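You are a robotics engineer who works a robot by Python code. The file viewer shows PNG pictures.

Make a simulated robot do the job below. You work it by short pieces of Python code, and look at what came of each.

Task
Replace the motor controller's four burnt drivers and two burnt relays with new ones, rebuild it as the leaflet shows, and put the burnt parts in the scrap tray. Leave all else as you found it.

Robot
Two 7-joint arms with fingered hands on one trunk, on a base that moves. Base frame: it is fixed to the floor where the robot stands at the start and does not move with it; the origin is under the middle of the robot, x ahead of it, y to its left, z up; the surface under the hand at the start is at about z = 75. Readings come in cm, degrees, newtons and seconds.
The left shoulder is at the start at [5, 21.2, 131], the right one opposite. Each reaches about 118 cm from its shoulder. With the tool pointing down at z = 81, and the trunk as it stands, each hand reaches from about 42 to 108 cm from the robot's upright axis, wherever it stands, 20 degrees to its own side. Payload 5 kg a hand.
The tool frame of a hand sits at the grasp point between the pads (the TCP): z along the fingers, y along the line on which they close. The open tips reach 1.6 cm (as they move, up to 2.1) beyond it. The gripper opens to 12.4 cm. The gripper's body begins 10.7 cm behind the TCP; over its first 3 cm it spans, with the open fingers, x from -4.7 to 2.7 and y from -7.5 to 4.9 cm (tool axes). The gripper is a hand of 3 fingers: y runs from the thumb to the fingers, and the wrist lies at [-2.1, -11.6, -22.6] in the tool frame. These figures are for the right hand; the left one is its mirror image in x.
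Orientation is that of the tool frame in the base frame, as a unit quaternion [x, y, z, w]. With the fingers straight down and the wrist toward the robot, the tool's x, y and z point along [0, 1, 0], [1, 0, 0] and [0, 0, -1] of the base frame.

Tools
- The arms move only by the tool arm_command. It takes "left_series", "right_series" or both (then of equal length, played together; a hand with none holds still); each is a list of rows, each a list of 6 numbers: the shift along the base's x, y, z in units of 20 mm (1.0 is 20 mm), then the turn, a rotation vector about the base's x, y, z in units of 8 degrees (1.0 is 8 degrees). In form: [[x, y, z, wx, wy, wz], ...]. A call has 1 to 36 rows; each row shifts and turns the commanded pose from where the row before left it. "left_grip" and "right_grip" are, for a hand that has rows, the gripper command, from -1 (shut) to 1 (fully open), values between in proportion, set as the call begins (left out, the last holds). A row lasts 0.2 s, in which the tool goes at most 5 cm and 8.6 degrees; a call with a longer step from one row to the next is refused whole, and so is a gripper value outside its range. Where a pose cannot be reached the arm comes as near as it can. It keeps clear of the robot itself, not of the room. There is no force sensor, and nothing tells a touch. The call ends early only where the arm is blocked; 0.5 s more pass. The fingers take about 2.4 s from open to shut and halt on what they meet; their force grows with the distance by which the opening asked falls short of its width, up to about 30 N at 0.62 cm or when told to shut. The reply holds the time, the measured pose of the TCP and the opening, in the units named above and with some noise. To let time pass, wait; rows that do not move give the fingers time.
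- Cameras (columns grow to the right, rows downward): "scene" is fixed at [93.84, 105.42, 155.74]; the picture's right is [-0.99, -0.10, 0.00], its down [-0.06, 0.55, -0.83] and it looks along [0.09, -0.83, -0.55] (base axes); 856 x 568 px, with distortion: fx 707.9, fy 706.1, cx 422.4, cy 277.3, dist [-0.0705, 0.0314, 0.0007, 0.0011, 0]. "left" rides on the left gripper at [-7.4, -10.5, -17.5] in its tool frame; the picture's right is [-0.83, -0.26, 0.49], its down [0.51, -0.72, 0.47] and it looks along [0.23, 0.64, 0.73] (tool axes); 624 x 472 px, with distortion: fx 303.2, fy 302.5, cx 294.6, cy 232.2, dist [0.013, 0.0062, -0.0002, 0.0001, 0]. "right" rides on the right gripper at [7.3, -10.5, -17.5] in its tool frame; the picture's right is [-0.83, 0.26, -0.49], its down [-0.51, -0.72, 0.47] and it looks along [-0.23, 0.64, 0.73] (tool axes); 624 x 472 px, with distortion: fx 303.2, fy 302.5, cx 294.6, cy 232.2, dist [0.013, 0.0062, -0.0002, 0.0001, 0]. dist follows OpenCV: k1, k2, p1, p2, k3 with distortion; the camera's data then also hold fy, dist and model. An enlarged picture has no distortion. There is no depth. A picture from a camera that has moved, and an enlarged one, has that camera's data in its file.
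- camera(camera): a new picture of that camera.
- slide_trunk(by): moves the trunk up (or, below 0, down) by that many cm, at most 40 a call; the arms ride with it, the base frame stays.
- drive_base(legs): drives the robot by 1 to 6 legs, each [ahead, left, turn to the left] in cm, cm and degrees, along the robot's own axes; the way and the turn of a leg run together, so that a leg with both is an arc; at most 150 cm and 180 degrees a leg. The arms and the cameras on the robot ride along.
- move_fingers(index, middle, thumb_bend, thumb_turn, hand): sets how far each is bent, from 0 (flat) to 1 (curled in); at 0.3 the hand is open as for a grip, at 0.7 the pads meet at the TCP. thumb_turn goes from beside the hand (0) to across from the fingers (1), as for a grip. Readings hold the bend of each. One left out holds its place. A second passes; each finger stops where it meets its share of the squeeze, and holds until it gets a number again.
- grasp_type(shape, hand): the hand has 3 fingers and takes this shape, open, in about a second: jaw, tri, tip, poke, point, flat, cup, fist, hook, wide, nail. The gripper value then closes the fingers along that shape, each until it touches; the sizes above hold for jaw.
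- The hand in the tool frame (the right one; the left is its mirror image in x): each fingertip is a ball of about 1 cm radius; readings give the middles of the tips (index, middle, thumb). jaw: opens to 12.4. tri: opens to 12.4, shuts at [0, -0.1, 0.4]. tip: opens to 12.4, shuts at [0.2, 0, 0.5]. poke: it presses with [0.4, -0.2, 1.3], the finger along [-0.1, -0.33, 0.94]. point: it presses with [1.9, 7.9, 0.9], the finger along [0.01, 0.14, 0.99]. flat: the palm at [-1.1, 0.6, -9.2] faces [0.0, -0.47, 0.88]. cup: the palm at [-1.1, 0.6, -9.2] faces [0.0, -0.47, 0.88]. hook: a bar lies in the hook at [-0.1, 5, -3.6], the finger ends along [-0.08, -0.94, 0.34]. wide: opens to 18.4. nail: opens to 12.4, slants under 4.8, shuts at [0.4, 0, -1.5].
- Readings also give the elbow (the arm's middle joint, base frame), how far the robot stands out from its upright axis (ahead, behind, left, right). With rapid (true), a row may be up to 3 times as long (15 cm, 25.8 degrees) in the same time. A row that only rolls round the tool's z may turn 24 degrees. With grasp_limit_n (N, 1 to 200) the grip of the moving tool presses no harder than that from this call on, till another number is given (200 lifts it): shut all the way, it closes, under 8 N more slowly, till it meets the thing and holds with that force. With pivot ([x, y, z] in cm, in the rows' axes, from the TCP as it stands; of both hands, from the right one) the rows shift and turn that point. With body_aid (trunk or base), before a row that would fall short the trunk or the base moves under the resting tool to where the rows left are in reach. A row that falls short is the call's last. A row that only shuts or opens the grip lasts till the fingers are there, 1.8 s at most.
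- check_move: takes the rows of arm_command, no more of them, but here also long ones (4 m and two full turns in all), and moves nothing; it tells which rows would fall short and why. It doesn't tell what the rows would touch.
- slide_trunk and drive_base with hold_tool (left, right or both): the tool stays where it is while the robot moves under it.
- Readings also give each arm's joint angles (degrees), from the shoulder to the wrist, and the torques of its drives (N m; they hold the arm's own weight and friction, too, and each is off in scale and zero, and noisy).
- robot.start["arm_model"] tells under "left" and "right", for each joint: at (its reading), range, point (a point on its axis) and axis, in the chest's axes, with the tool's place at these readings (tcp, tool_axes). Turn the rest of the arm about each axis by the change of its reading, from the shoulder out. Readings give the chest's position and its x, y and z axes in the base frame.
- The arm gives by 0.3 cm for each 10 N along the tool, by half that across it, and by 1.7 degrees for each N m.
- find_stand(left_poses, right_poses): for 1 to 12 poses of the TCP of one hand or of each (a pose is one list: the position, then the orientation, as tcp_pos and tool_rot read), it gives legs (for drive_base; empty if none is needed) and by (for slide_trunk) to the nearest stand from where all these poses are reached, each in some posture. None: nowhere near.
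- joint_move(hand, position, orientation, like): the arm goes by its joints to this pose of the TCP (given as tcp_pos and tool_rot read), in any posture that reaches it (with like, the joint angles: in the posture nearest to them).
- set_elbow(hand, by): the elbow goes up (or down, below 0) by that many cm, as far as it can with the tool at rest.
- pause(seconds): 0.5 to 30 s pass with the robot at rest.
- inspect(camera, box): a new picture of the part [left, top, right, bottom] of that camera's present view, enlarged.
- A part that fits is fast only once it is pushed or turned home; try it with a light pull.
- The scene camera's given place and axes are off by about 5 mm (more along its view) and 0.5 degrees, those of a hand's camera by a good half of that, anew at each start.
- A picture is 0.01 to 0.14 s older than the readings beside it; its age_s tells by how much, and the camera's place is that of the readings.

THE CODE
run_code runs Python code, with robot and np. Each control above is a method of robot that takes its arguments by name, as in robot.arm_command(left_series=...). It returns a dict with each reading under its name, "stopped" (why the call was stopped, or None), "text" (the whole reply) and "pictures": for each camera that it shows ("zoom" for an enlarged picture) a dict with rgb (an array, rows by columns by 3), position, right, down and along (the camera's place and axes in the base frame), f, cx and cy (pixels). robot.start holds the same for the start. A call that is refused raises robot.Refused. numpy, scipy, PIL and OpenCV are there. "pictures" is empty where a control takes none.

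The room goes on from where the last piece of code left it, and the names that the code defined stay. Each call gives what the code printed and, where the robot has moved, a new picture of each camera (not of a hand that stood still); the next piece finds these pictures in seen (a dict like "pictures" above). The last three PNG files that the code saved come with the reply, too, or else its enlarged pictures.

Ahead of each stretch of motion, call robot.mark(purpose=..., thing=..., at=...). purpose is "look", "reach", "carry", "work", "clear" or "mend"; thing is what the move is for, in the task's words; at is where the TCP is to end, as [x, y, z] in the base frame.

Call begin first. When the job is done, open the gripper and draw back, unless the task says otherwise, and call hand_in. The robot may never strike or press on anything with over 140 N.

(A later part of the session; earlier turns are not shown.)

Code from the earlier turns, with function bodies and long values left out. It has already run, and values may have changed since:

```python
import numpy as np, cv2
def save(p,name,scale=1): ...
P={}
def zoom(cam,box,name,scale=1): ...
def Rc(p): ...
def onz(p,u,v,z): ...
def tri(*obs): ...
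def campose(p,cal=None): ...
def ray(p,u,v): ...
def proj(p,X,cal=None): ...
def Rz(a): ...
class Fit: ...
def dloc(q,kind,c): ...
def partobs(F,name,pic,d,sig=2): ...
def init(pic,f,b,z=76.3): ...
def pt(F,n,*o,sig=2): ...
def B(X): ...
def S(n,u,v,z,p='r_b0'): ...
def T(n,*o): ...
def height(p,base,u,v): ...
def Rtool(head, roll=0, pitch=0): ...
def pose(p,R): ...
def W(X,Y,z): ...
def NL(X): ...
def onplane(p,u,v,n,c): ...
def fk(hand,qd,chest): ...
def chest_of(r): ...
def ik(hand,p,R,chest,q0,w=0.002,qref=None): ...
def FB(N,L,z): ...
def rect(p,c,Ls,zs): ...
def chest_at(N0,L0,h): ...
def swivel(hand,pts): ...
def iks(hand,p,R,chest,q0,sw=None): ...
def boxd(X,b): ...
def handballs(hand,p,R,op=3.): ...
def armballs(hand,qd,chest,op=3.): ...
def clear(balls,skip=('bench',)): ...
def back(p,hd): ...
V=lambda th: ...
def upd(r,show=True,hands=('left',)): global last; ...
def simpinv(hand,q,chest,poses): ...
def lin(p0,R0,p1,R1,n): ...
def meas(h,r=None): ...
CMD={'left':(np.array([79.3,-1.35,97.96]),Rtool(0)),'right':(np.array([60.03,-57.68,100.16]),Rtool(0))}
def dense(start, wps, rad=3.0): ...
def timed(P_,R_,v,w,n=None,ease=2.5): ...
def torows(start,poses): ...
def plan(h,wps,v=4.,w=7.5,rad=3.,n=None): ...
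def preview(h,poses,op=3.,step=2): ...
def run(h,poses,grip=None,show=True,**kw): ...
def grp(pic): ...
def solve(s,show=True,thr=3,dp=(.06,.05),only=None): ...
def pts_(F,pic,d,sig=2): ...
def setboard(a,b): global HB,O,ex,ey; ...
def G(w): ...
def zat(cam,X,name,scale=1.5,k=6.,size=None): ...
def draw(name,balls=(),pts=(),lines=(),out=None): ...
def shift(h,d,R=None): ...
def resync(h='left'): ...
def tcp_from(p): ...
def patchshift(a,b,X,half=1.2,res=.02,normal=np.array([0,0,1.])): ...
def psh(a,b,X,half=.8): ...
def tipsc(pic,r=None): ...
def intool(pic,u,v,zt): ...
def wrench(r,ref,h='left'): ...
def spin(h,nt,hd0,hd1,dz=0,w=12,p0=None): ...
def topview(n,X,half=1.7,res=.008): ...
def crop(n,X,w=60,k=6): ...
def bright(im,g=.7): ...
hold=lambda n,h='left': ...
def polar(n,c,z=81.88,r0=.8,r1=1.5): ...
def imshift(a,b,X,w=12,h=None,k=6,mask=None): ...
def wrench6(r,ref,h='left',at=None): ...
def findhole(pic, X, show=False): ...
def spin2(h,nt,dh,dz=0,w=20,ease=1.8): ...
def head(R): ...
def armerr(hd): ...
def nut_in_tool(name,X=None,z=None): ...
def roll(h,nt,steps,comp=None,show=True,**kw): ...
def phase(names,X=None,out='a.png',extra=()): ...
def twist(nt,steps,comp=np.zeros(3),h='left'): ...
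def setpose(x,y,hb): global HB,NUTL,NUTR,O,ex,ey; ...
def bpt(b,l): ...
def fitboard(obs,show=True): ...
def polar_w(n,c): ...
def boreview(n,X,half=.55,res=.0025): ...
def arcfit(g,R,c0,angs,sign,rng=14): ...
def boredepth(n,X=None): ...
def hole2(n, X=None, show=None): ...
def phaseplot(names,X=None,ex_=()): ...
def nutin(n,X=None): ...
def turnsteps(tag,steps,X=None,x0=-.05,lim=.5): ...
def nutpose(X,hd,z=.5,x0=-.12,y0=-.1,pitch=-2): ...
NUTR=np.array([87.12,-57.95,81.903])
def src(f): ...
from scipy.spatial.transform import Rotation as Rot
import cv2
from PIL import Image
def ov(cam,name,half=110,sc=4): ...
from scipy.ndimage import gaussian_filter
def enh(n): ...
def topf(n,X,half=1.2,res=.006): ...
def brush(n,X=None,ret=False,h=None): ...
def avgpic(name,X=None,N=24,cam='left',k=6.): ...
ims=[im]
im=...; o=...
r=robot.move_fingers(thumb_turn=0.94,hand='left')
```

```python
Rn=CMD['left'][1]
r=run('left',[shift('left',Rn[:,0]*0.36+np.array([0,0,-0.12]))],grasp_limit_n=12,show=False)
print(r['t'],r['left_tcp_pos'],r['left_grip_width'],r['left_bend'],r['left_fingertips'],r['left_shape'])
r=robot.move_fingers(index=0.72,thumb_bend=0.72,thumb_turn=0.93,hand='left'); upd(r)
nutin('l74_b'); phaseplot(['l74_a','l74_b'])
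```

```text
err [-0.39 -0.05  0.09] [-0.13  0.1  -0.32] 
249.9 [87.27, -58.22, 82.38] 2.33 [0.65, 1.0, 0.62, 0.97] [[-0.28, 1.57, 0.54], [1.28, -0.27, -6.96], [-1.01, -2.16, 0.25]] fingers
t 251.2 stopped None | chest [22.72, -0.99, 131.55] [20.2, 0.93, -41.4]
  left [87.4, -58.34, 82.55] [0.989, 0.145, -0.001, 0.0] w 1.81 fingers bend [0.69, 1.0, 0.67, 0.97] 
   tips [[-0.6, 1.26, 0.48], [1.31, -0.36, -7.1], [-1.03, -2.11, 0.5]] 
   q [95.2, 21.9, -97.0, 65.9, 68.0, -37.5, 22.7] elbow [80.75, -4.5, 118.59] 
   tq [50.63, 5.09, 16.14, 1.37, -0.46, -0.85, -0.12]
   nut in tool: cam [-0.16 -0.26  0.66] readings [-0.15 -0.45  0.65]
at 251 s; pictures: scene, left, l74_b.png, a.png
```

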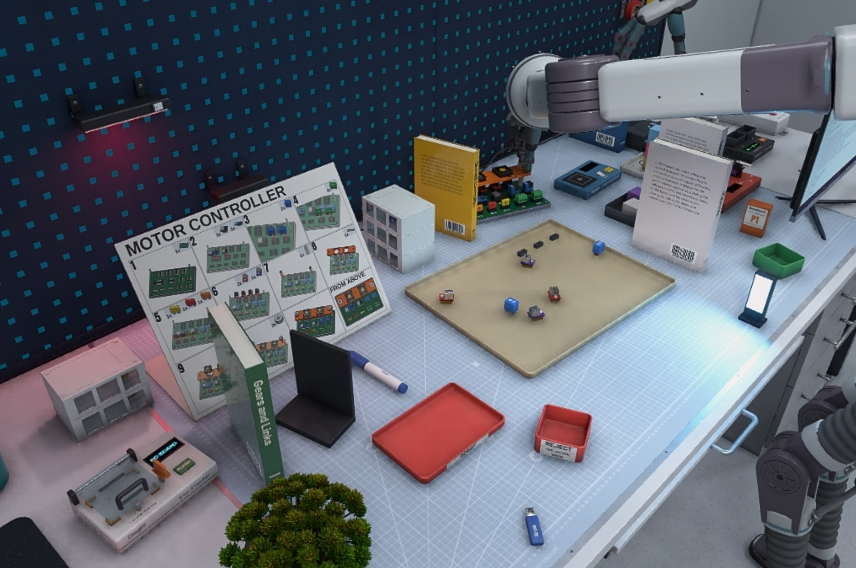

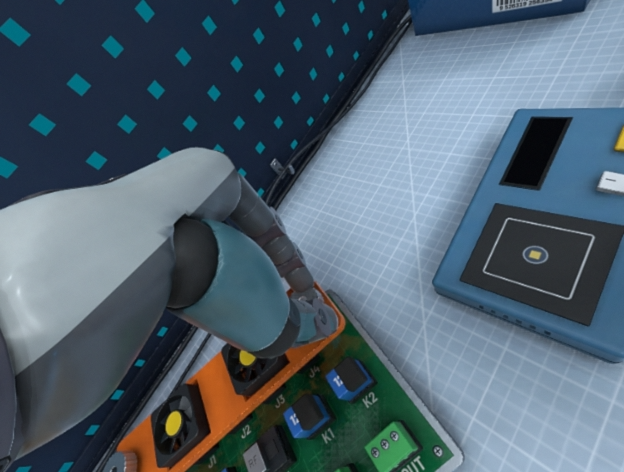

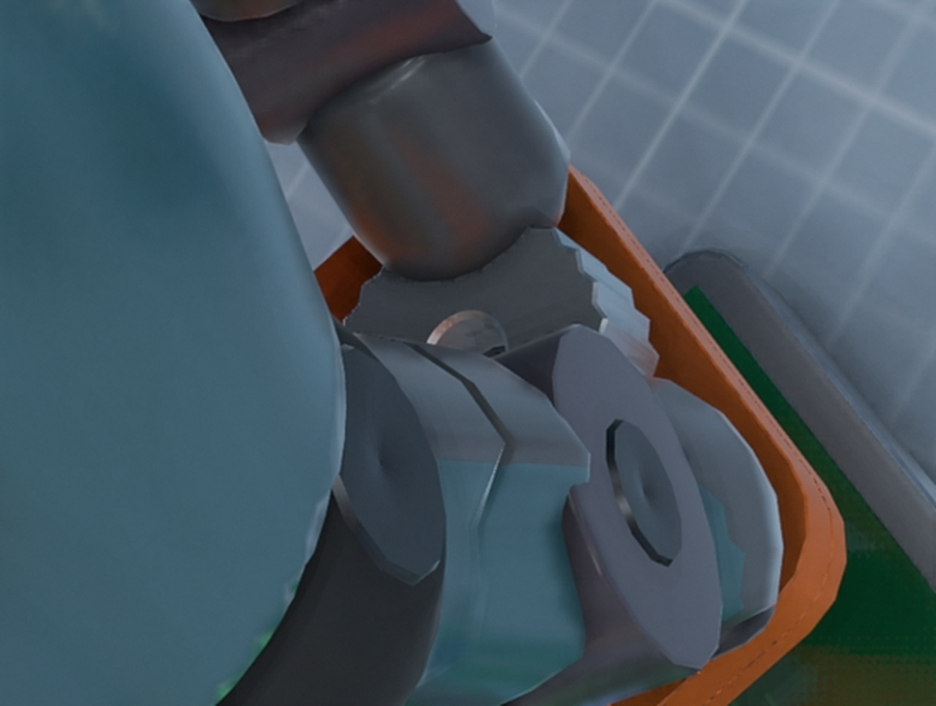

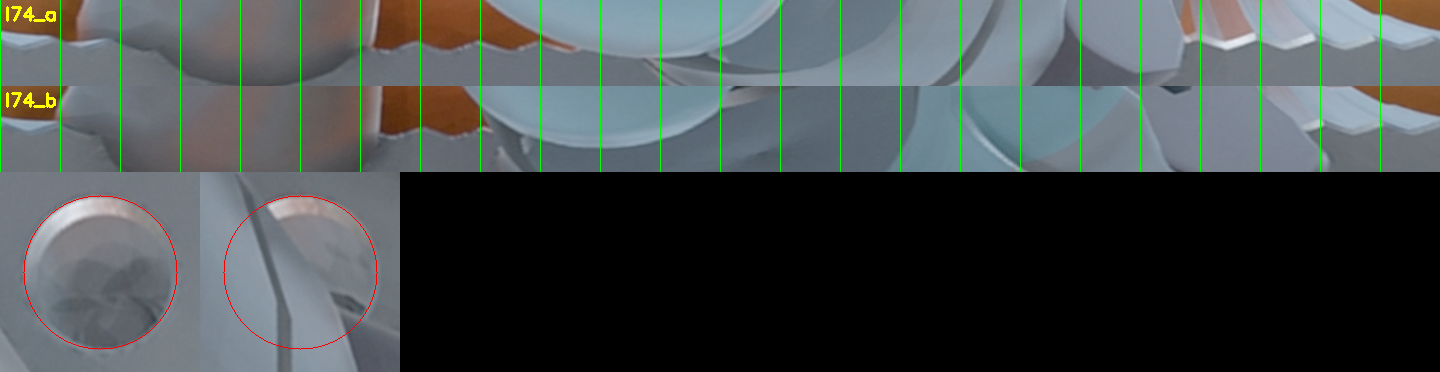

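```python
robot.mark(purpose='reach',thing='right thumb nut',at=[87.6,-58.3,82.5])
r=robot.move_fingers(index=0.58,thumb_bend=0.57,thumb_turn=0.93,hand='left'); upd(r)
tp=nutpose(NUTR,-106,z=0.55,x0=-0.6,y0=-0.15,pitch=0)
r=run('left',plan('left',[tp]))
nutin('l75_a'); boredepth('l75_a'); phaseplot(['l74_a','l75_a'])
```

```text
t 252.5 stopped None | chest [22.74, -0.95, 131.55] [20.2, 0.93, -41.4]
  left [87.46, -58.12, 82.38] [0.989, 0.146, -0.001, 0.0] w 4.72 fingers bend [0.58, 1.0, 0.57, 0.95] 
   tips [[-0.77, 2.87, 0.53], [1.31, -0.36, -7.1], [-1.21, -3.41, 0.48]] 
   q [95.1, 22.0, -97.0, 66.1, 68.0, -37.5, 22.7] elbow [81.07, -4.61, 118.37] 
   tq [53.24, 1.87, 18.23, 2.04, -0.33, 0.23, 0.0]
t 254.1 stopped None | chest [22.67, -0.93, 131.57] [20.2, 0.93, -41.4]
  left [87.68, -58.15, 82.44] [0.99, -0.141, -0.001, 0.003] w 4.83 fingers bend [0.58, 1.0, 0.55, 0.95] 
   tips [[-0.84, 2.94, 0.51], [1.31, -0.36, -7.1], [-1.21, -3.41, 0.48]] 
   q [90.2, 17.6, -84.6, 50.5, 101.1, -47.2, -43.6] elbow [78.48, -7.28, 115.46] 
   tq [55.04, 1.88, 15.62, 4.05, 0.44, -0.24, 0.08]
  err [-0.13  0.32  0.1 ] [-0.32  0.16 -0.21] 
   nut in tool: cam [-0.54 -0.13  0.45] readings [-0.59 -0.04  0.54]
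l75_a rise cm -0.011
at 254 s; pictures: scene, left, l75_a.png, a.png
```

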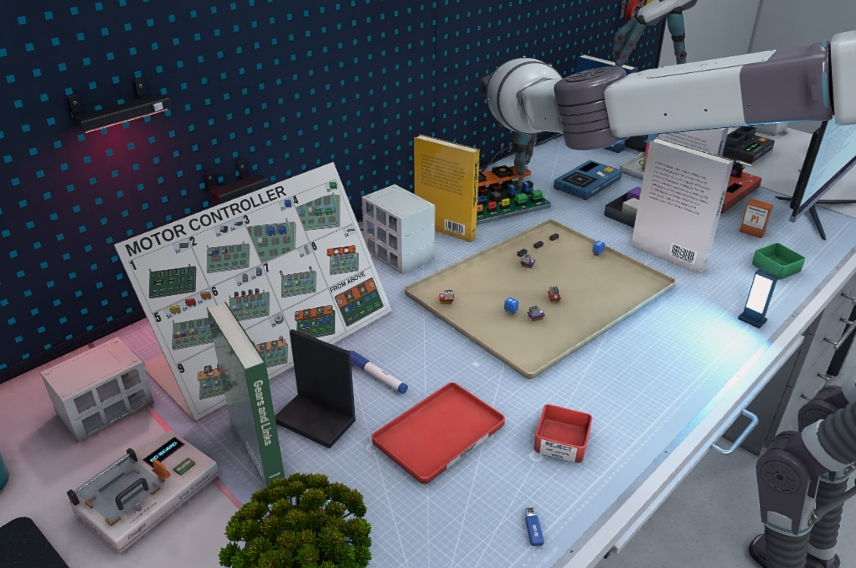

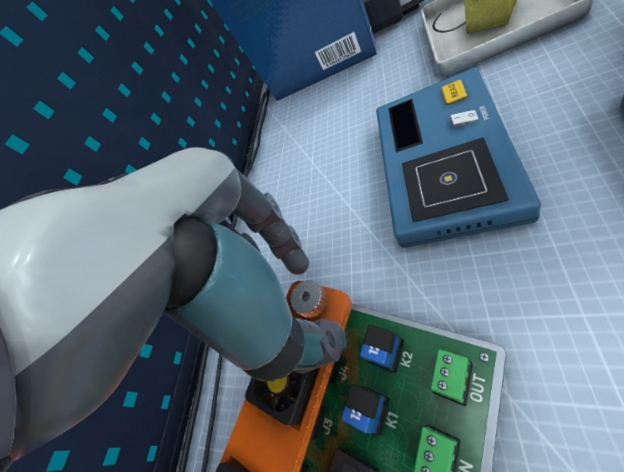

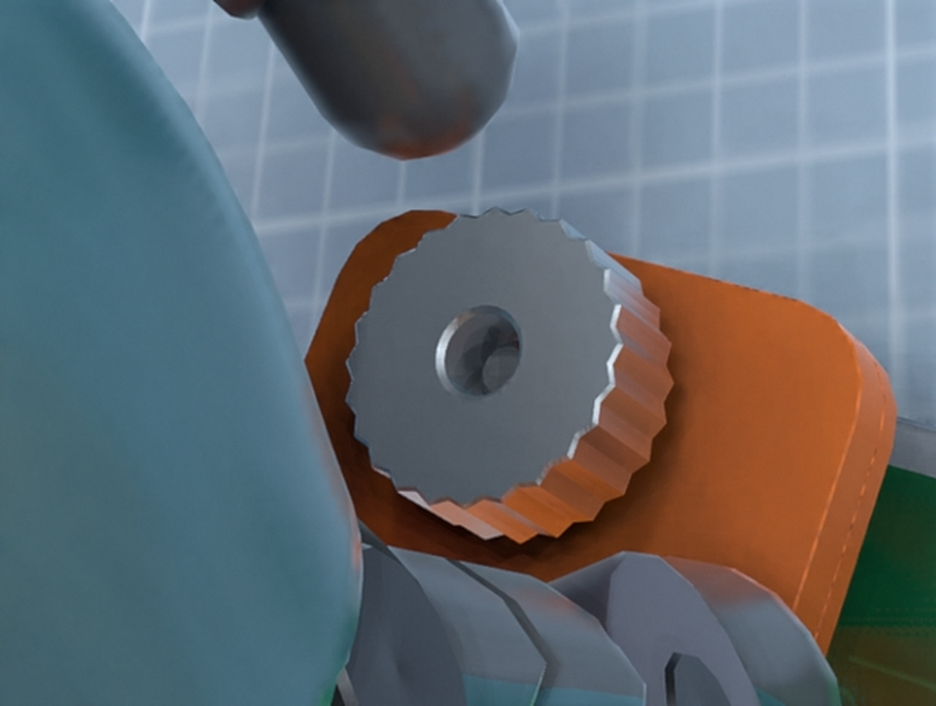

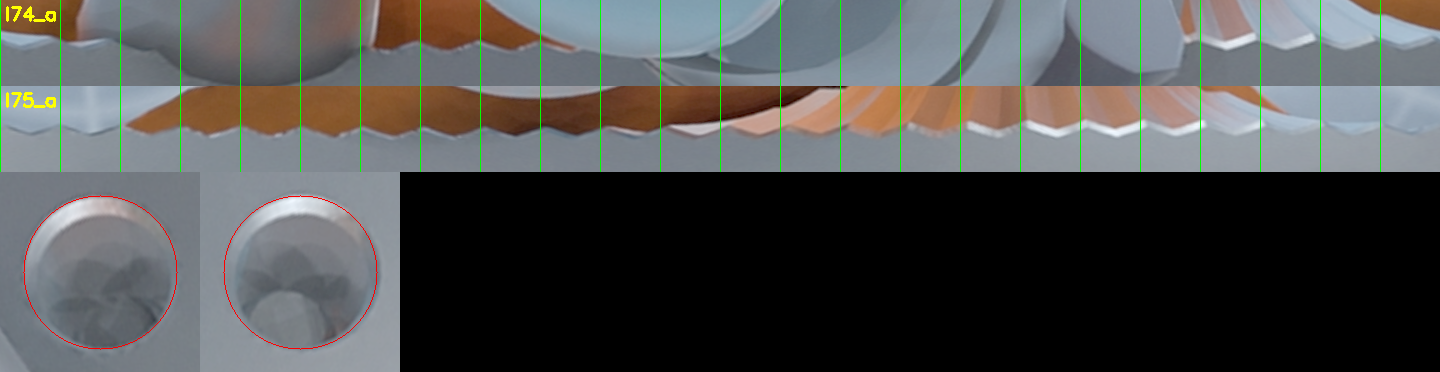

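```python
Rn=CMD['left'][1]
r=run('left',[shift('left',Rn[:,0]*0.3+Rn[:,1]*0.05),shift('left',Rn[:,0]*0.6+Rn[:,1]*0.1)],grasp_limit_n=14,show=False)
robot.mark(purpose='work',thing='right thumb nut',at=[88.3,-58.4,82.45])
r=robot.move_fingers(index=0.72,thumb_bend=0.72,thumb_turn=0.905,hand='left'); upd(r)
nutin('l75_b'); phaseplot(['l75_a','l75_b'])
```

```text
err [-0.16  0.25  0.15] [-0.21  0.15  0.02] 
t 259.8 stopped None | chest [22.7, -0.8, 131.55] [20.21, 0.93, -41.3]
  left [88.26, -58.39, 82.47] [0.99, -0.14, 0.0, 0.001] w 1.92 fingers bend [0.65, 1.0, 0.68, 0.94] 
   tips [[-0.96, 1.76, 0.45], [1.31, -0.36, -7.1], [-1.7, -1.6, 0.39]] 
   q [90.3, 16.9, -84.2, 48.7, 101.4, -48.0, -44.6] elbow [78.18, -7.47, 115.68] 
   tq [52.46, -1.61, 14.78, 5.59, 0.77, 0.0, 0.11]
   nut in tool: cam [-1.1   0.06  0.65] readings [-1.22 -0.11  0.57]
at 260 s; pictures: scene, left, l75_b.png, a.png
```

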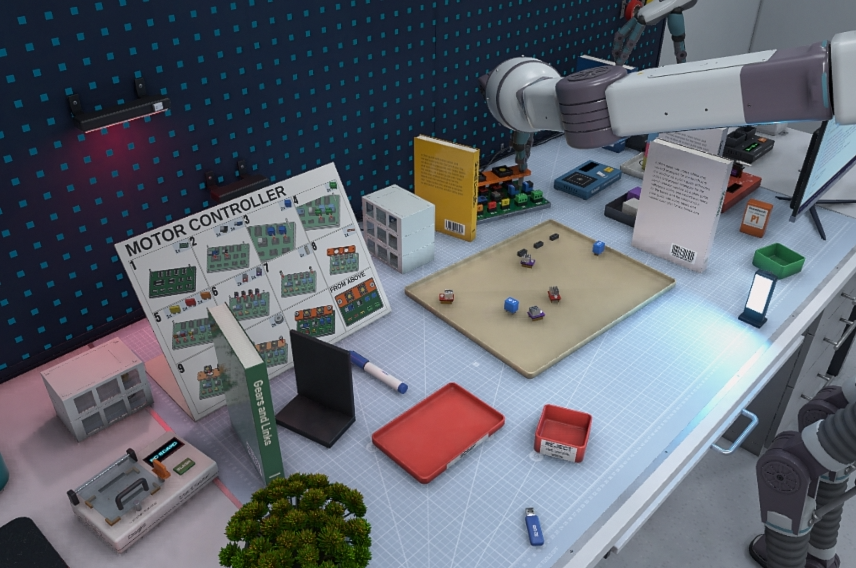

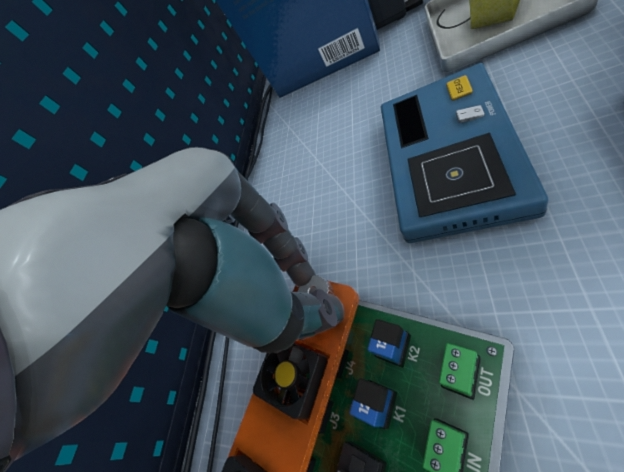

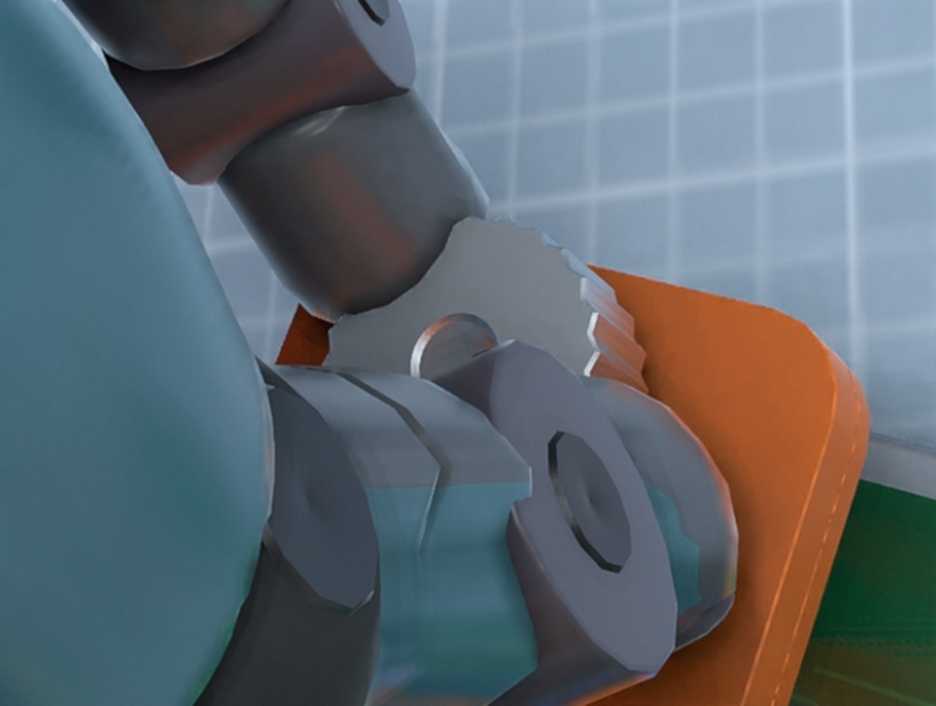

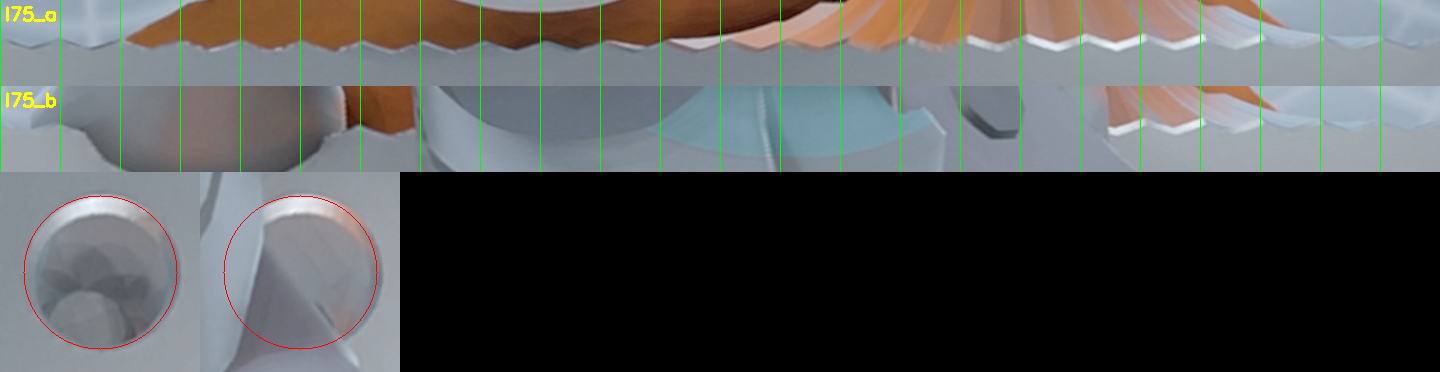

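```python
def orbit(steps,off,dz=0.,comp=(0,0,0),h='left'):
    p0,R0=CMD[h]; piv=p0+R0@np.array([off[0],off[1],0]); out=[]; cs=np.cumsum(steps); n=len(steps)
    for i,a in enumerate(cs):
        Rr=Rz(a); f=(i+1)/n
        out.append((piv+Rr@(p0-piv)+f*(np.array(comp,float)+[0,0,dz]),Rr@R0))
    return out
def st(r=None):
    r=r or last
    R=Rot.from_quat(r['left_tool_rot']).as_matrix()
    print(r['t'],r['left_tcp_pos'],'hd %.1f'%np.degrees(np.arctan2(R[1,1],R[0,1])),'w',r['left_grip_width'],r['left_bend'],'I',r['left_fingertips'][0],'T',r['left_fingertips'][2],'elbow z',r['left_elbow'][2],'q1',r['left_joint torques'][0])
print(Rz(90)@np.array([1,0,0]))
r=run('left',orbit([7,7,7],(-1.2,-0.05)),show=False); st()
nutin('l75_0'); phaseplot(['l75_b','l75_0'])
```

```text
[0. 1. 0.]
  err [-0.59  0.16 -0.02] [-0.01  0.23 -0.3 ] 
260.9 [87.82, -58.14, 82.32] hd -85.3 w 0.96 [0.67, 1.0, 0.72, 0.92] I [-1.05, 1.53, 0.48] T [-2.26, -0.52, 0.1] elbow z 117.94 q1 56.46
   nut in tool: cam [-0.72  0.32  0.58] readings [-0.68 -0.25  0.42]
at 261 s; pictures: scene, left, l75_0.png, a.png
```

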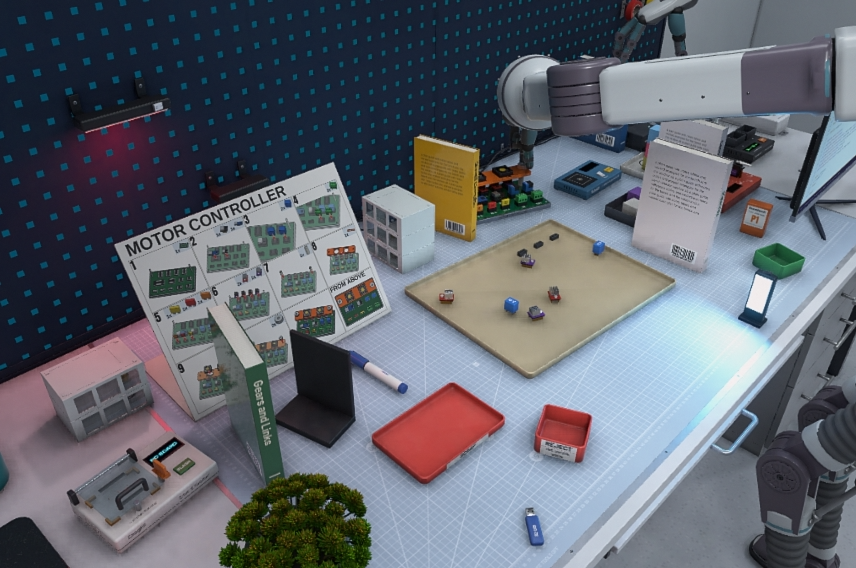

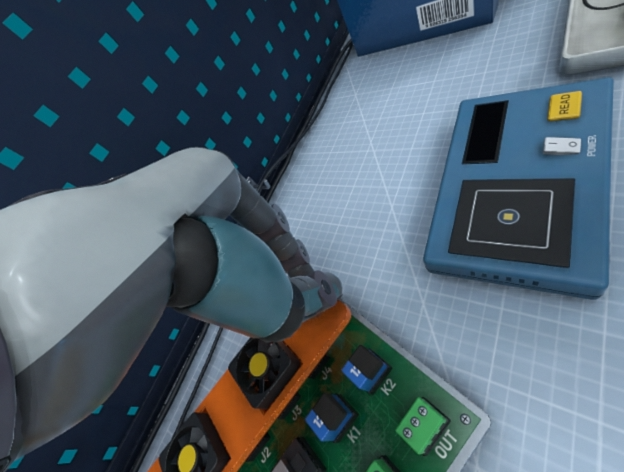

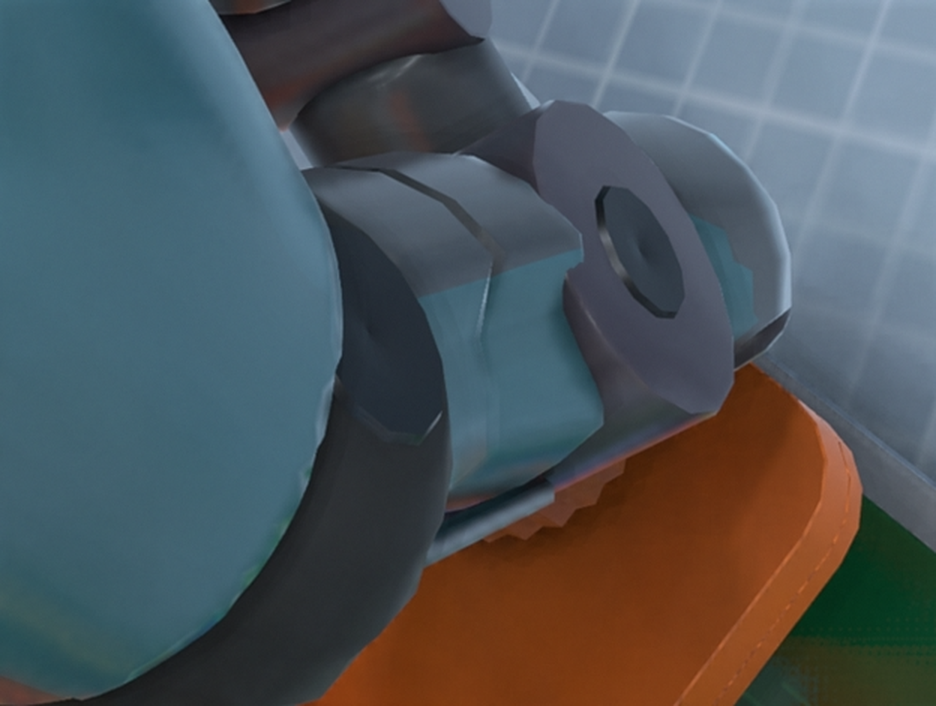

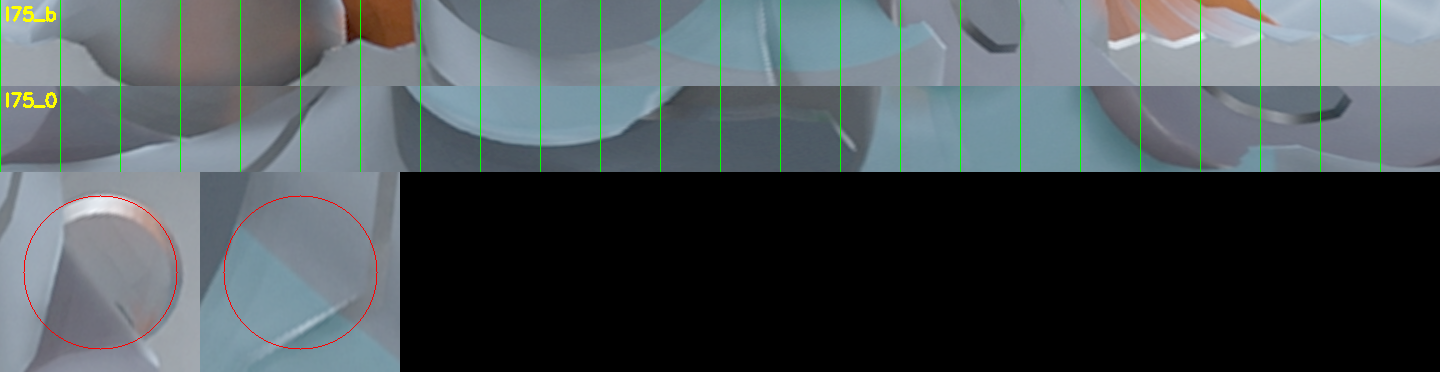

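```python
robot.mark(purpose='reach',thing='right thumb nut',at=[87.3,-58.2,82.5])
r=robot.move_fingers(index=0.58,thumb_bend=0.57,thumb_turn=1.0,hand='left'); upd(r)
nutin('l76_a'); boredepth('l76_a'); phaseplot(['l75_a','l76_a'])
```

```text
t 262.3 stopped None | chest [22.69, -1.09, 131.45] [20.2, 0.93, -41.4]
  left [88.24, -58.04, 82.46] [0.999, 0.043, -0.001, 0.001] w 4.79 fingers bend [0.58, 1.0, 0.57, 0.97] 
   tips [[-0.88, 2.86, 0.46], [1.31, -0.36, -7.1], [-0.78, -3.4, 0.38]] 
   q [94.4, 21.3, -94.9, 60.8, 84.8, -36.6, -4.1] elbow [80.85, -4.83, 118.09] 
   tq [54.17, 2.75, 17.63, 2.52, -0.11, 0.27, 0.01]
   nut in tool: cam [-1.02 -0.16  0.5 ] readings [-1.11 -0.19  0.56]
l76_a rise cm -0.009
at 262 s; pictures: scene, left, l76_a.png, a.png
```

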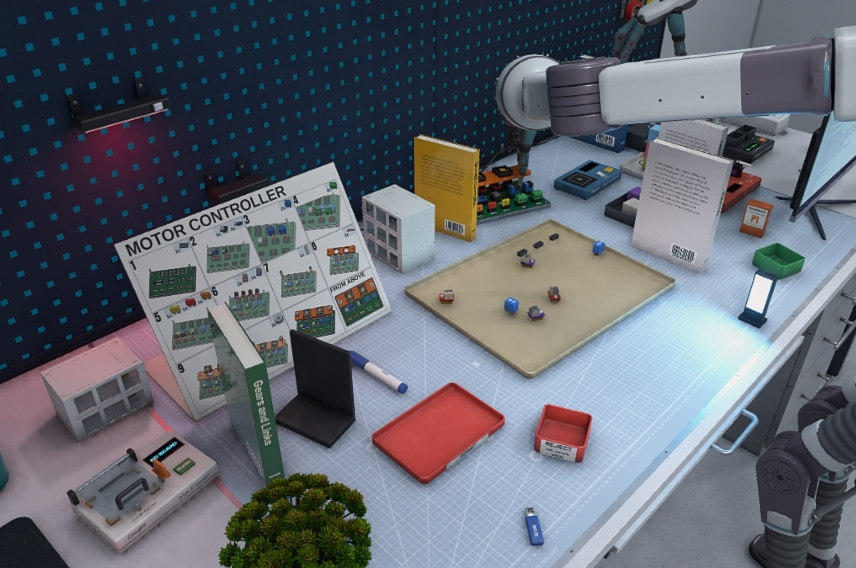

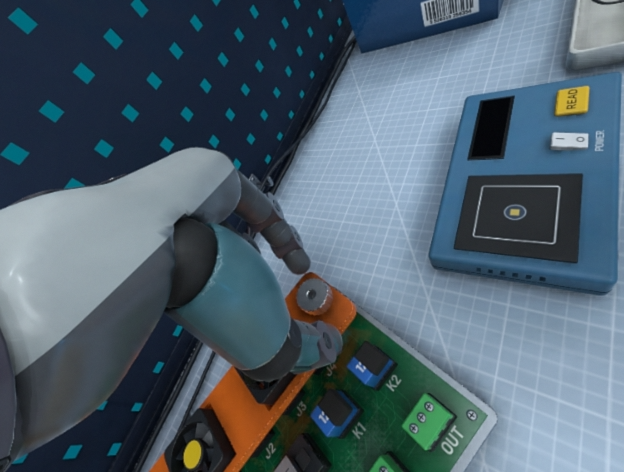

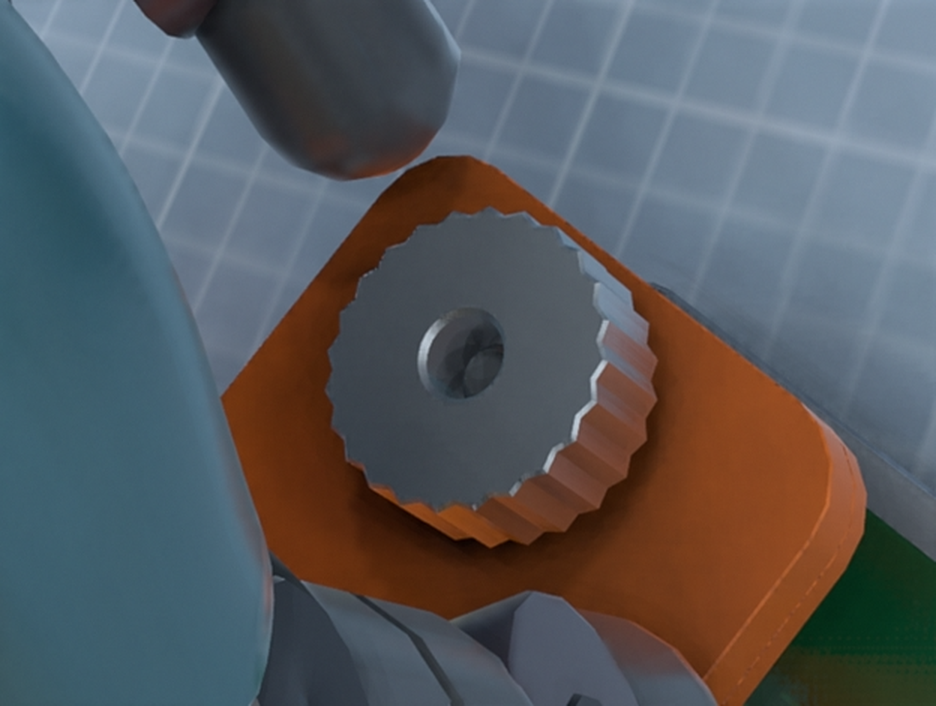

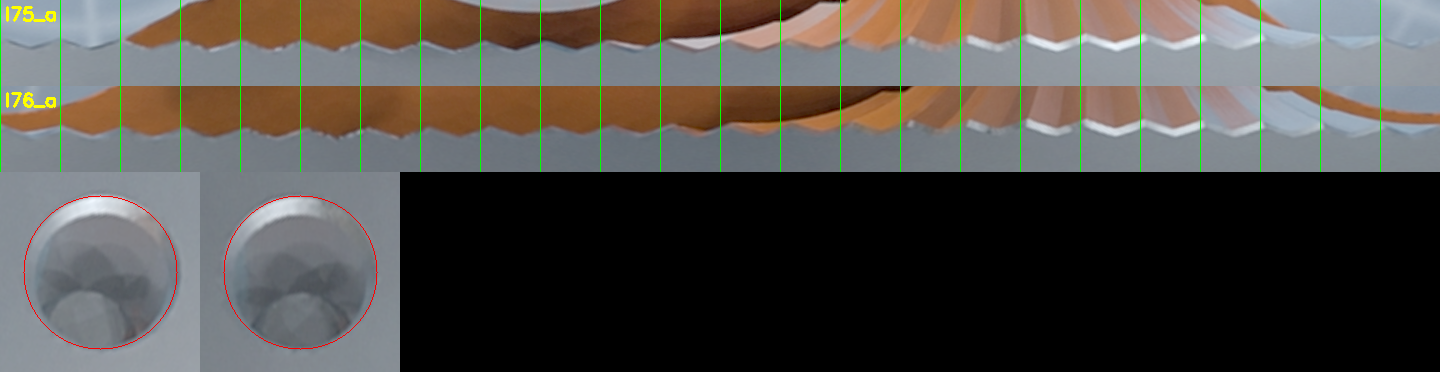

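```python
tp=nutpose(NUTR,-105,z=0.52,x0=-0.1,y0=-0.1,pitch=0)
robot.mark(purpose='reach',thing='right thumb nut',at=[float(v) for v in tp[0]])
r=run('left',plan('left',[tp],n=4)+[tp]*2,grip=G(3.0),grasp_limit_n=8,show=False); st(); print(r['left_shape'])
nutin('l76_b')
```

```text
err [-0.15  0.29  0.06] [ 0.   0.  -0.4] 
264.0 [87.19, -57.99, 82.37] hd -105.4 w 3.06 [0.61, 0.93, 0.6, 1.0] I [-0.22, 2.34, 0.48] T [-0.03, -2.24, 0.3] elbow z 115.89 q1 54.09
tip
   nut in tool: cam [0.02 0.   0.51] readings [-0.08 -0.02  0.47]
at 264 s; pictures: scene, left, l76_b.png
```

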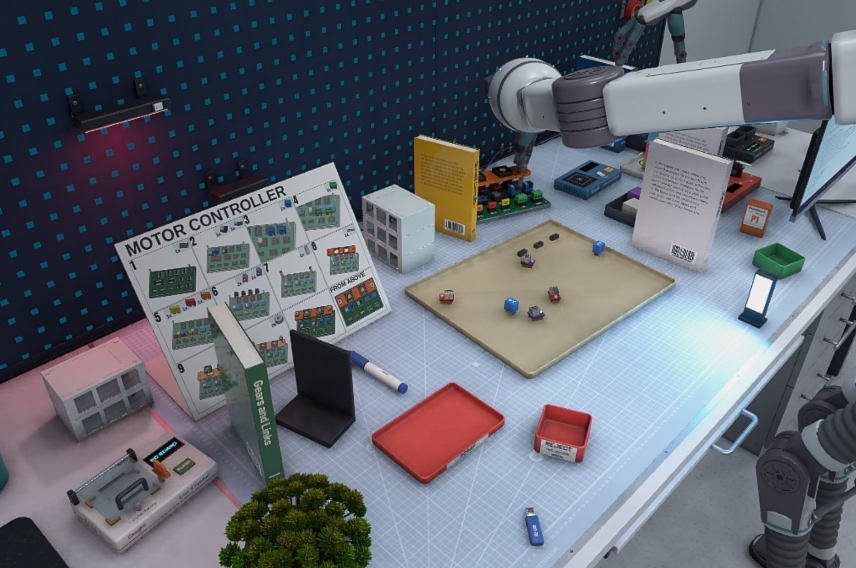

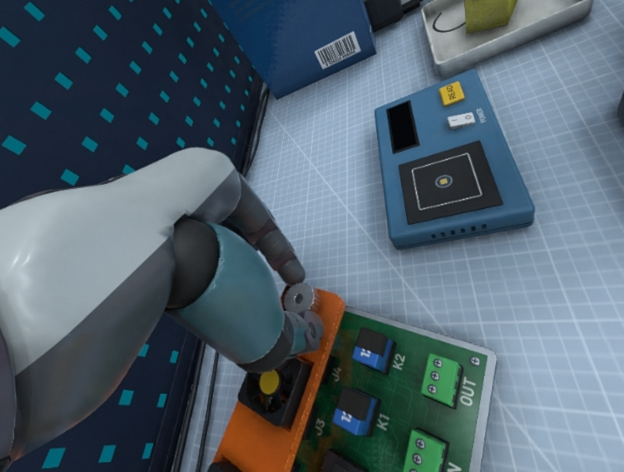

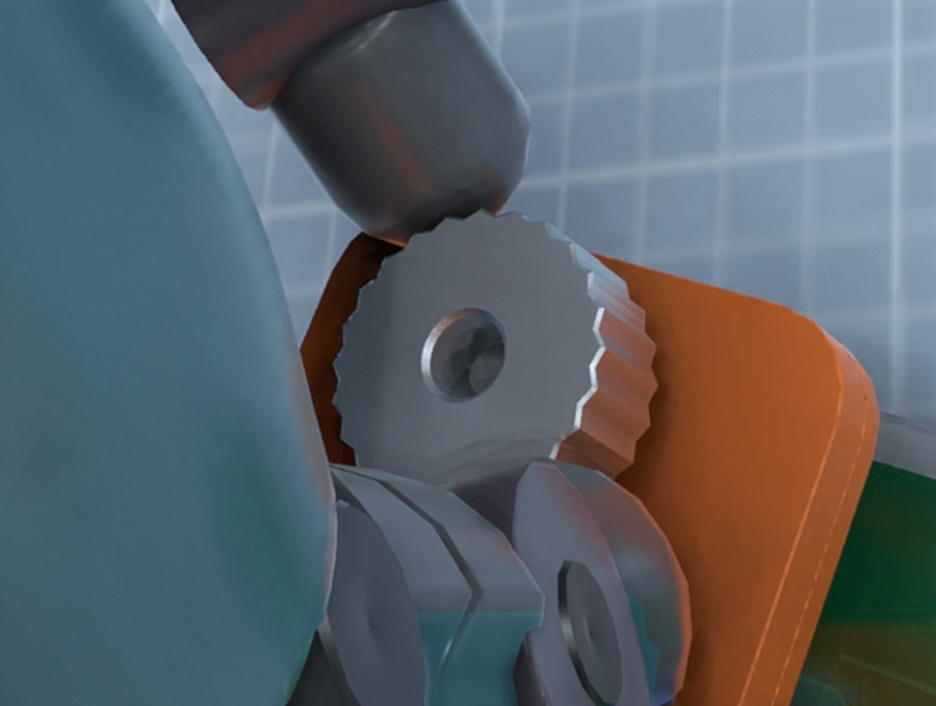

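```python
robot.mark(purpose='work',thing='right thumb nut',at=[87.2,-58.1,82.45])
Rn=CMD['left'][1]
r=run('left',[shift('left',Rn[:,0]*0.06+Rn[:,1]*0.08+np.array([0,0,0.05]))]*8,grip=-1,show=False); st()
nutin('l76_s')
r=run('left',orbit([22]*5,(0,0)),show=False); st()
nutin('l76_0'); phaseplot(['l76_b','l76_s','l76_0']); boredepth('l76_0')
```

```text
err [-0.14  0.37  0.06] [-0.11  0.01 -0.4 ] 
266.0 [87.24, -58.01, 82.42] hd -105.4 w 1.87 [0.66, 1.0, 0.64, 1.0] I [-0.37, 1.57, 0.39] T [0.0, -1.84, 0.31] elbow z 115.89 q1 54.76
   nut in tool: cam [-0.04  0.02  0.58] readings [-0.13 -0.03  0.52]
  err [-0.28 -0.08  0.15] [-0.42  0.39 -0.06] 
267.9 [87.1, -58.46, 82.51] hd 4.9 w 1.73 [0.66, 1.0, 0.65, 1.0] I [-0.37, 1.57, 0.39] T [0.0, -1.84, 0.31] elbow z 110.77 q1 50.21
   nut in tool: cam [0.61 0.17 0.63] readings [0.51 0.07 0.6 ]
l76_0 rise cm 0.021
at 268 s; pictures: scene, left, l76_s.png, l76_0.png, a.png
```

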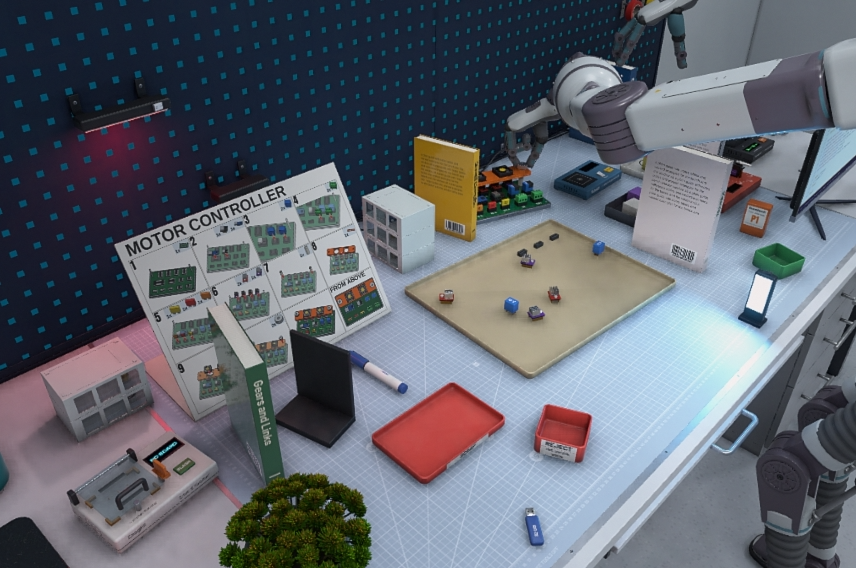

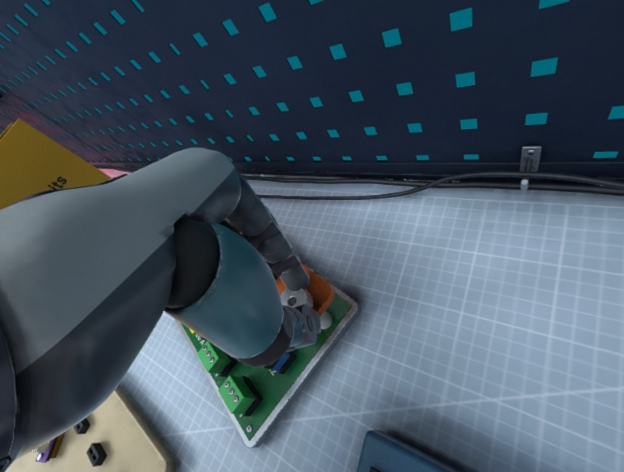

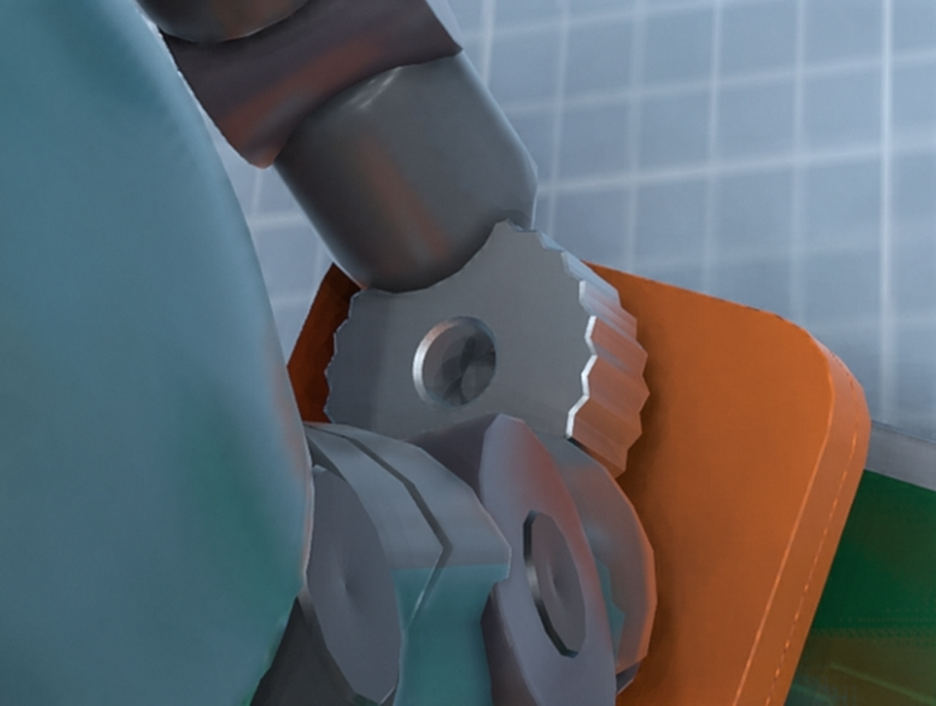

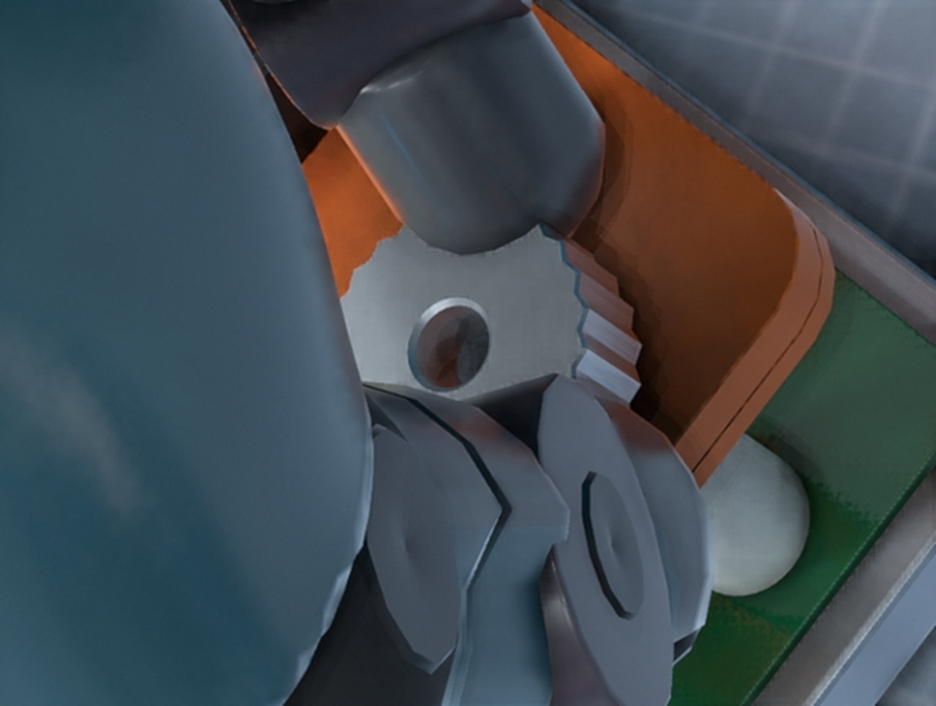

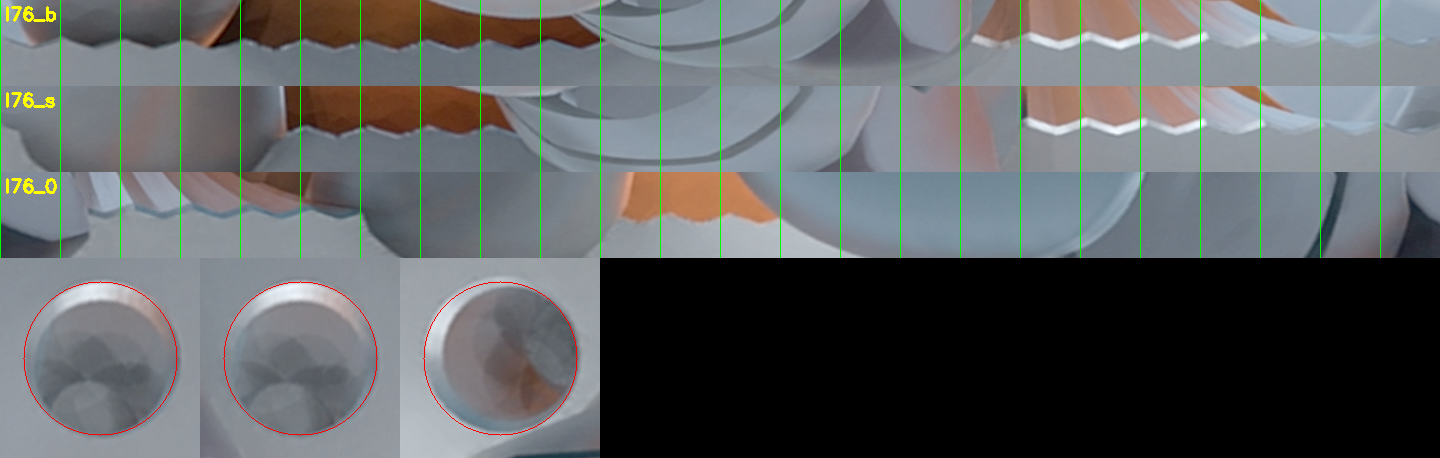

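```python
tp=nutpose(NUTR,-105,z=0.68,x0=-0.1,y0=-0.1,pitch=0)
robot.mark(purpose='reach',thing='right thumb nut',at=[float(v) for v in tp[0]])
c0=CMD['left']; mid=(tp[0]+np.array([0,0.15,0]),c0[1])
CMD['left']=mid; rest=plan('left',[tp],w=8.3); CMD['left']=c0
r=run('left',[mid]*2+rest,grip=G(3.3),show=False); st()
nutin('l77_a'); ims=[boredepth(n) for n in ['l75_a','l76_a','l76_b','l77_a']]; phaseplot(['l76_b','l77_a'])
Image.fromarray(np.hstack(ims)).save('b.png')
```

```text
err [-0.27  0.24  0.15] [-0.13 -0.1  -0.29] 
271.7 [87.07, -58.04, 82.62] hd -105.3 w 3.39 [0.59, 0.93, 0.6, 1.0] I [-0.13, 2.55, 0.48] T [0.0, -2.88, 0.4] elbow z 113.18 q1 53.89
   nut in tool: cam [ 0.07 -0.05  0.6 ] readings [ 0.02 -0.1   0.72]
l75_a rise cm -0.011
l76_a rise cm -0.009
l76_b rise cm 0.002
l77_a rise cm -0.002
at 272 s; pictures: scene, left, l77_a.png, a.png, b.png
```

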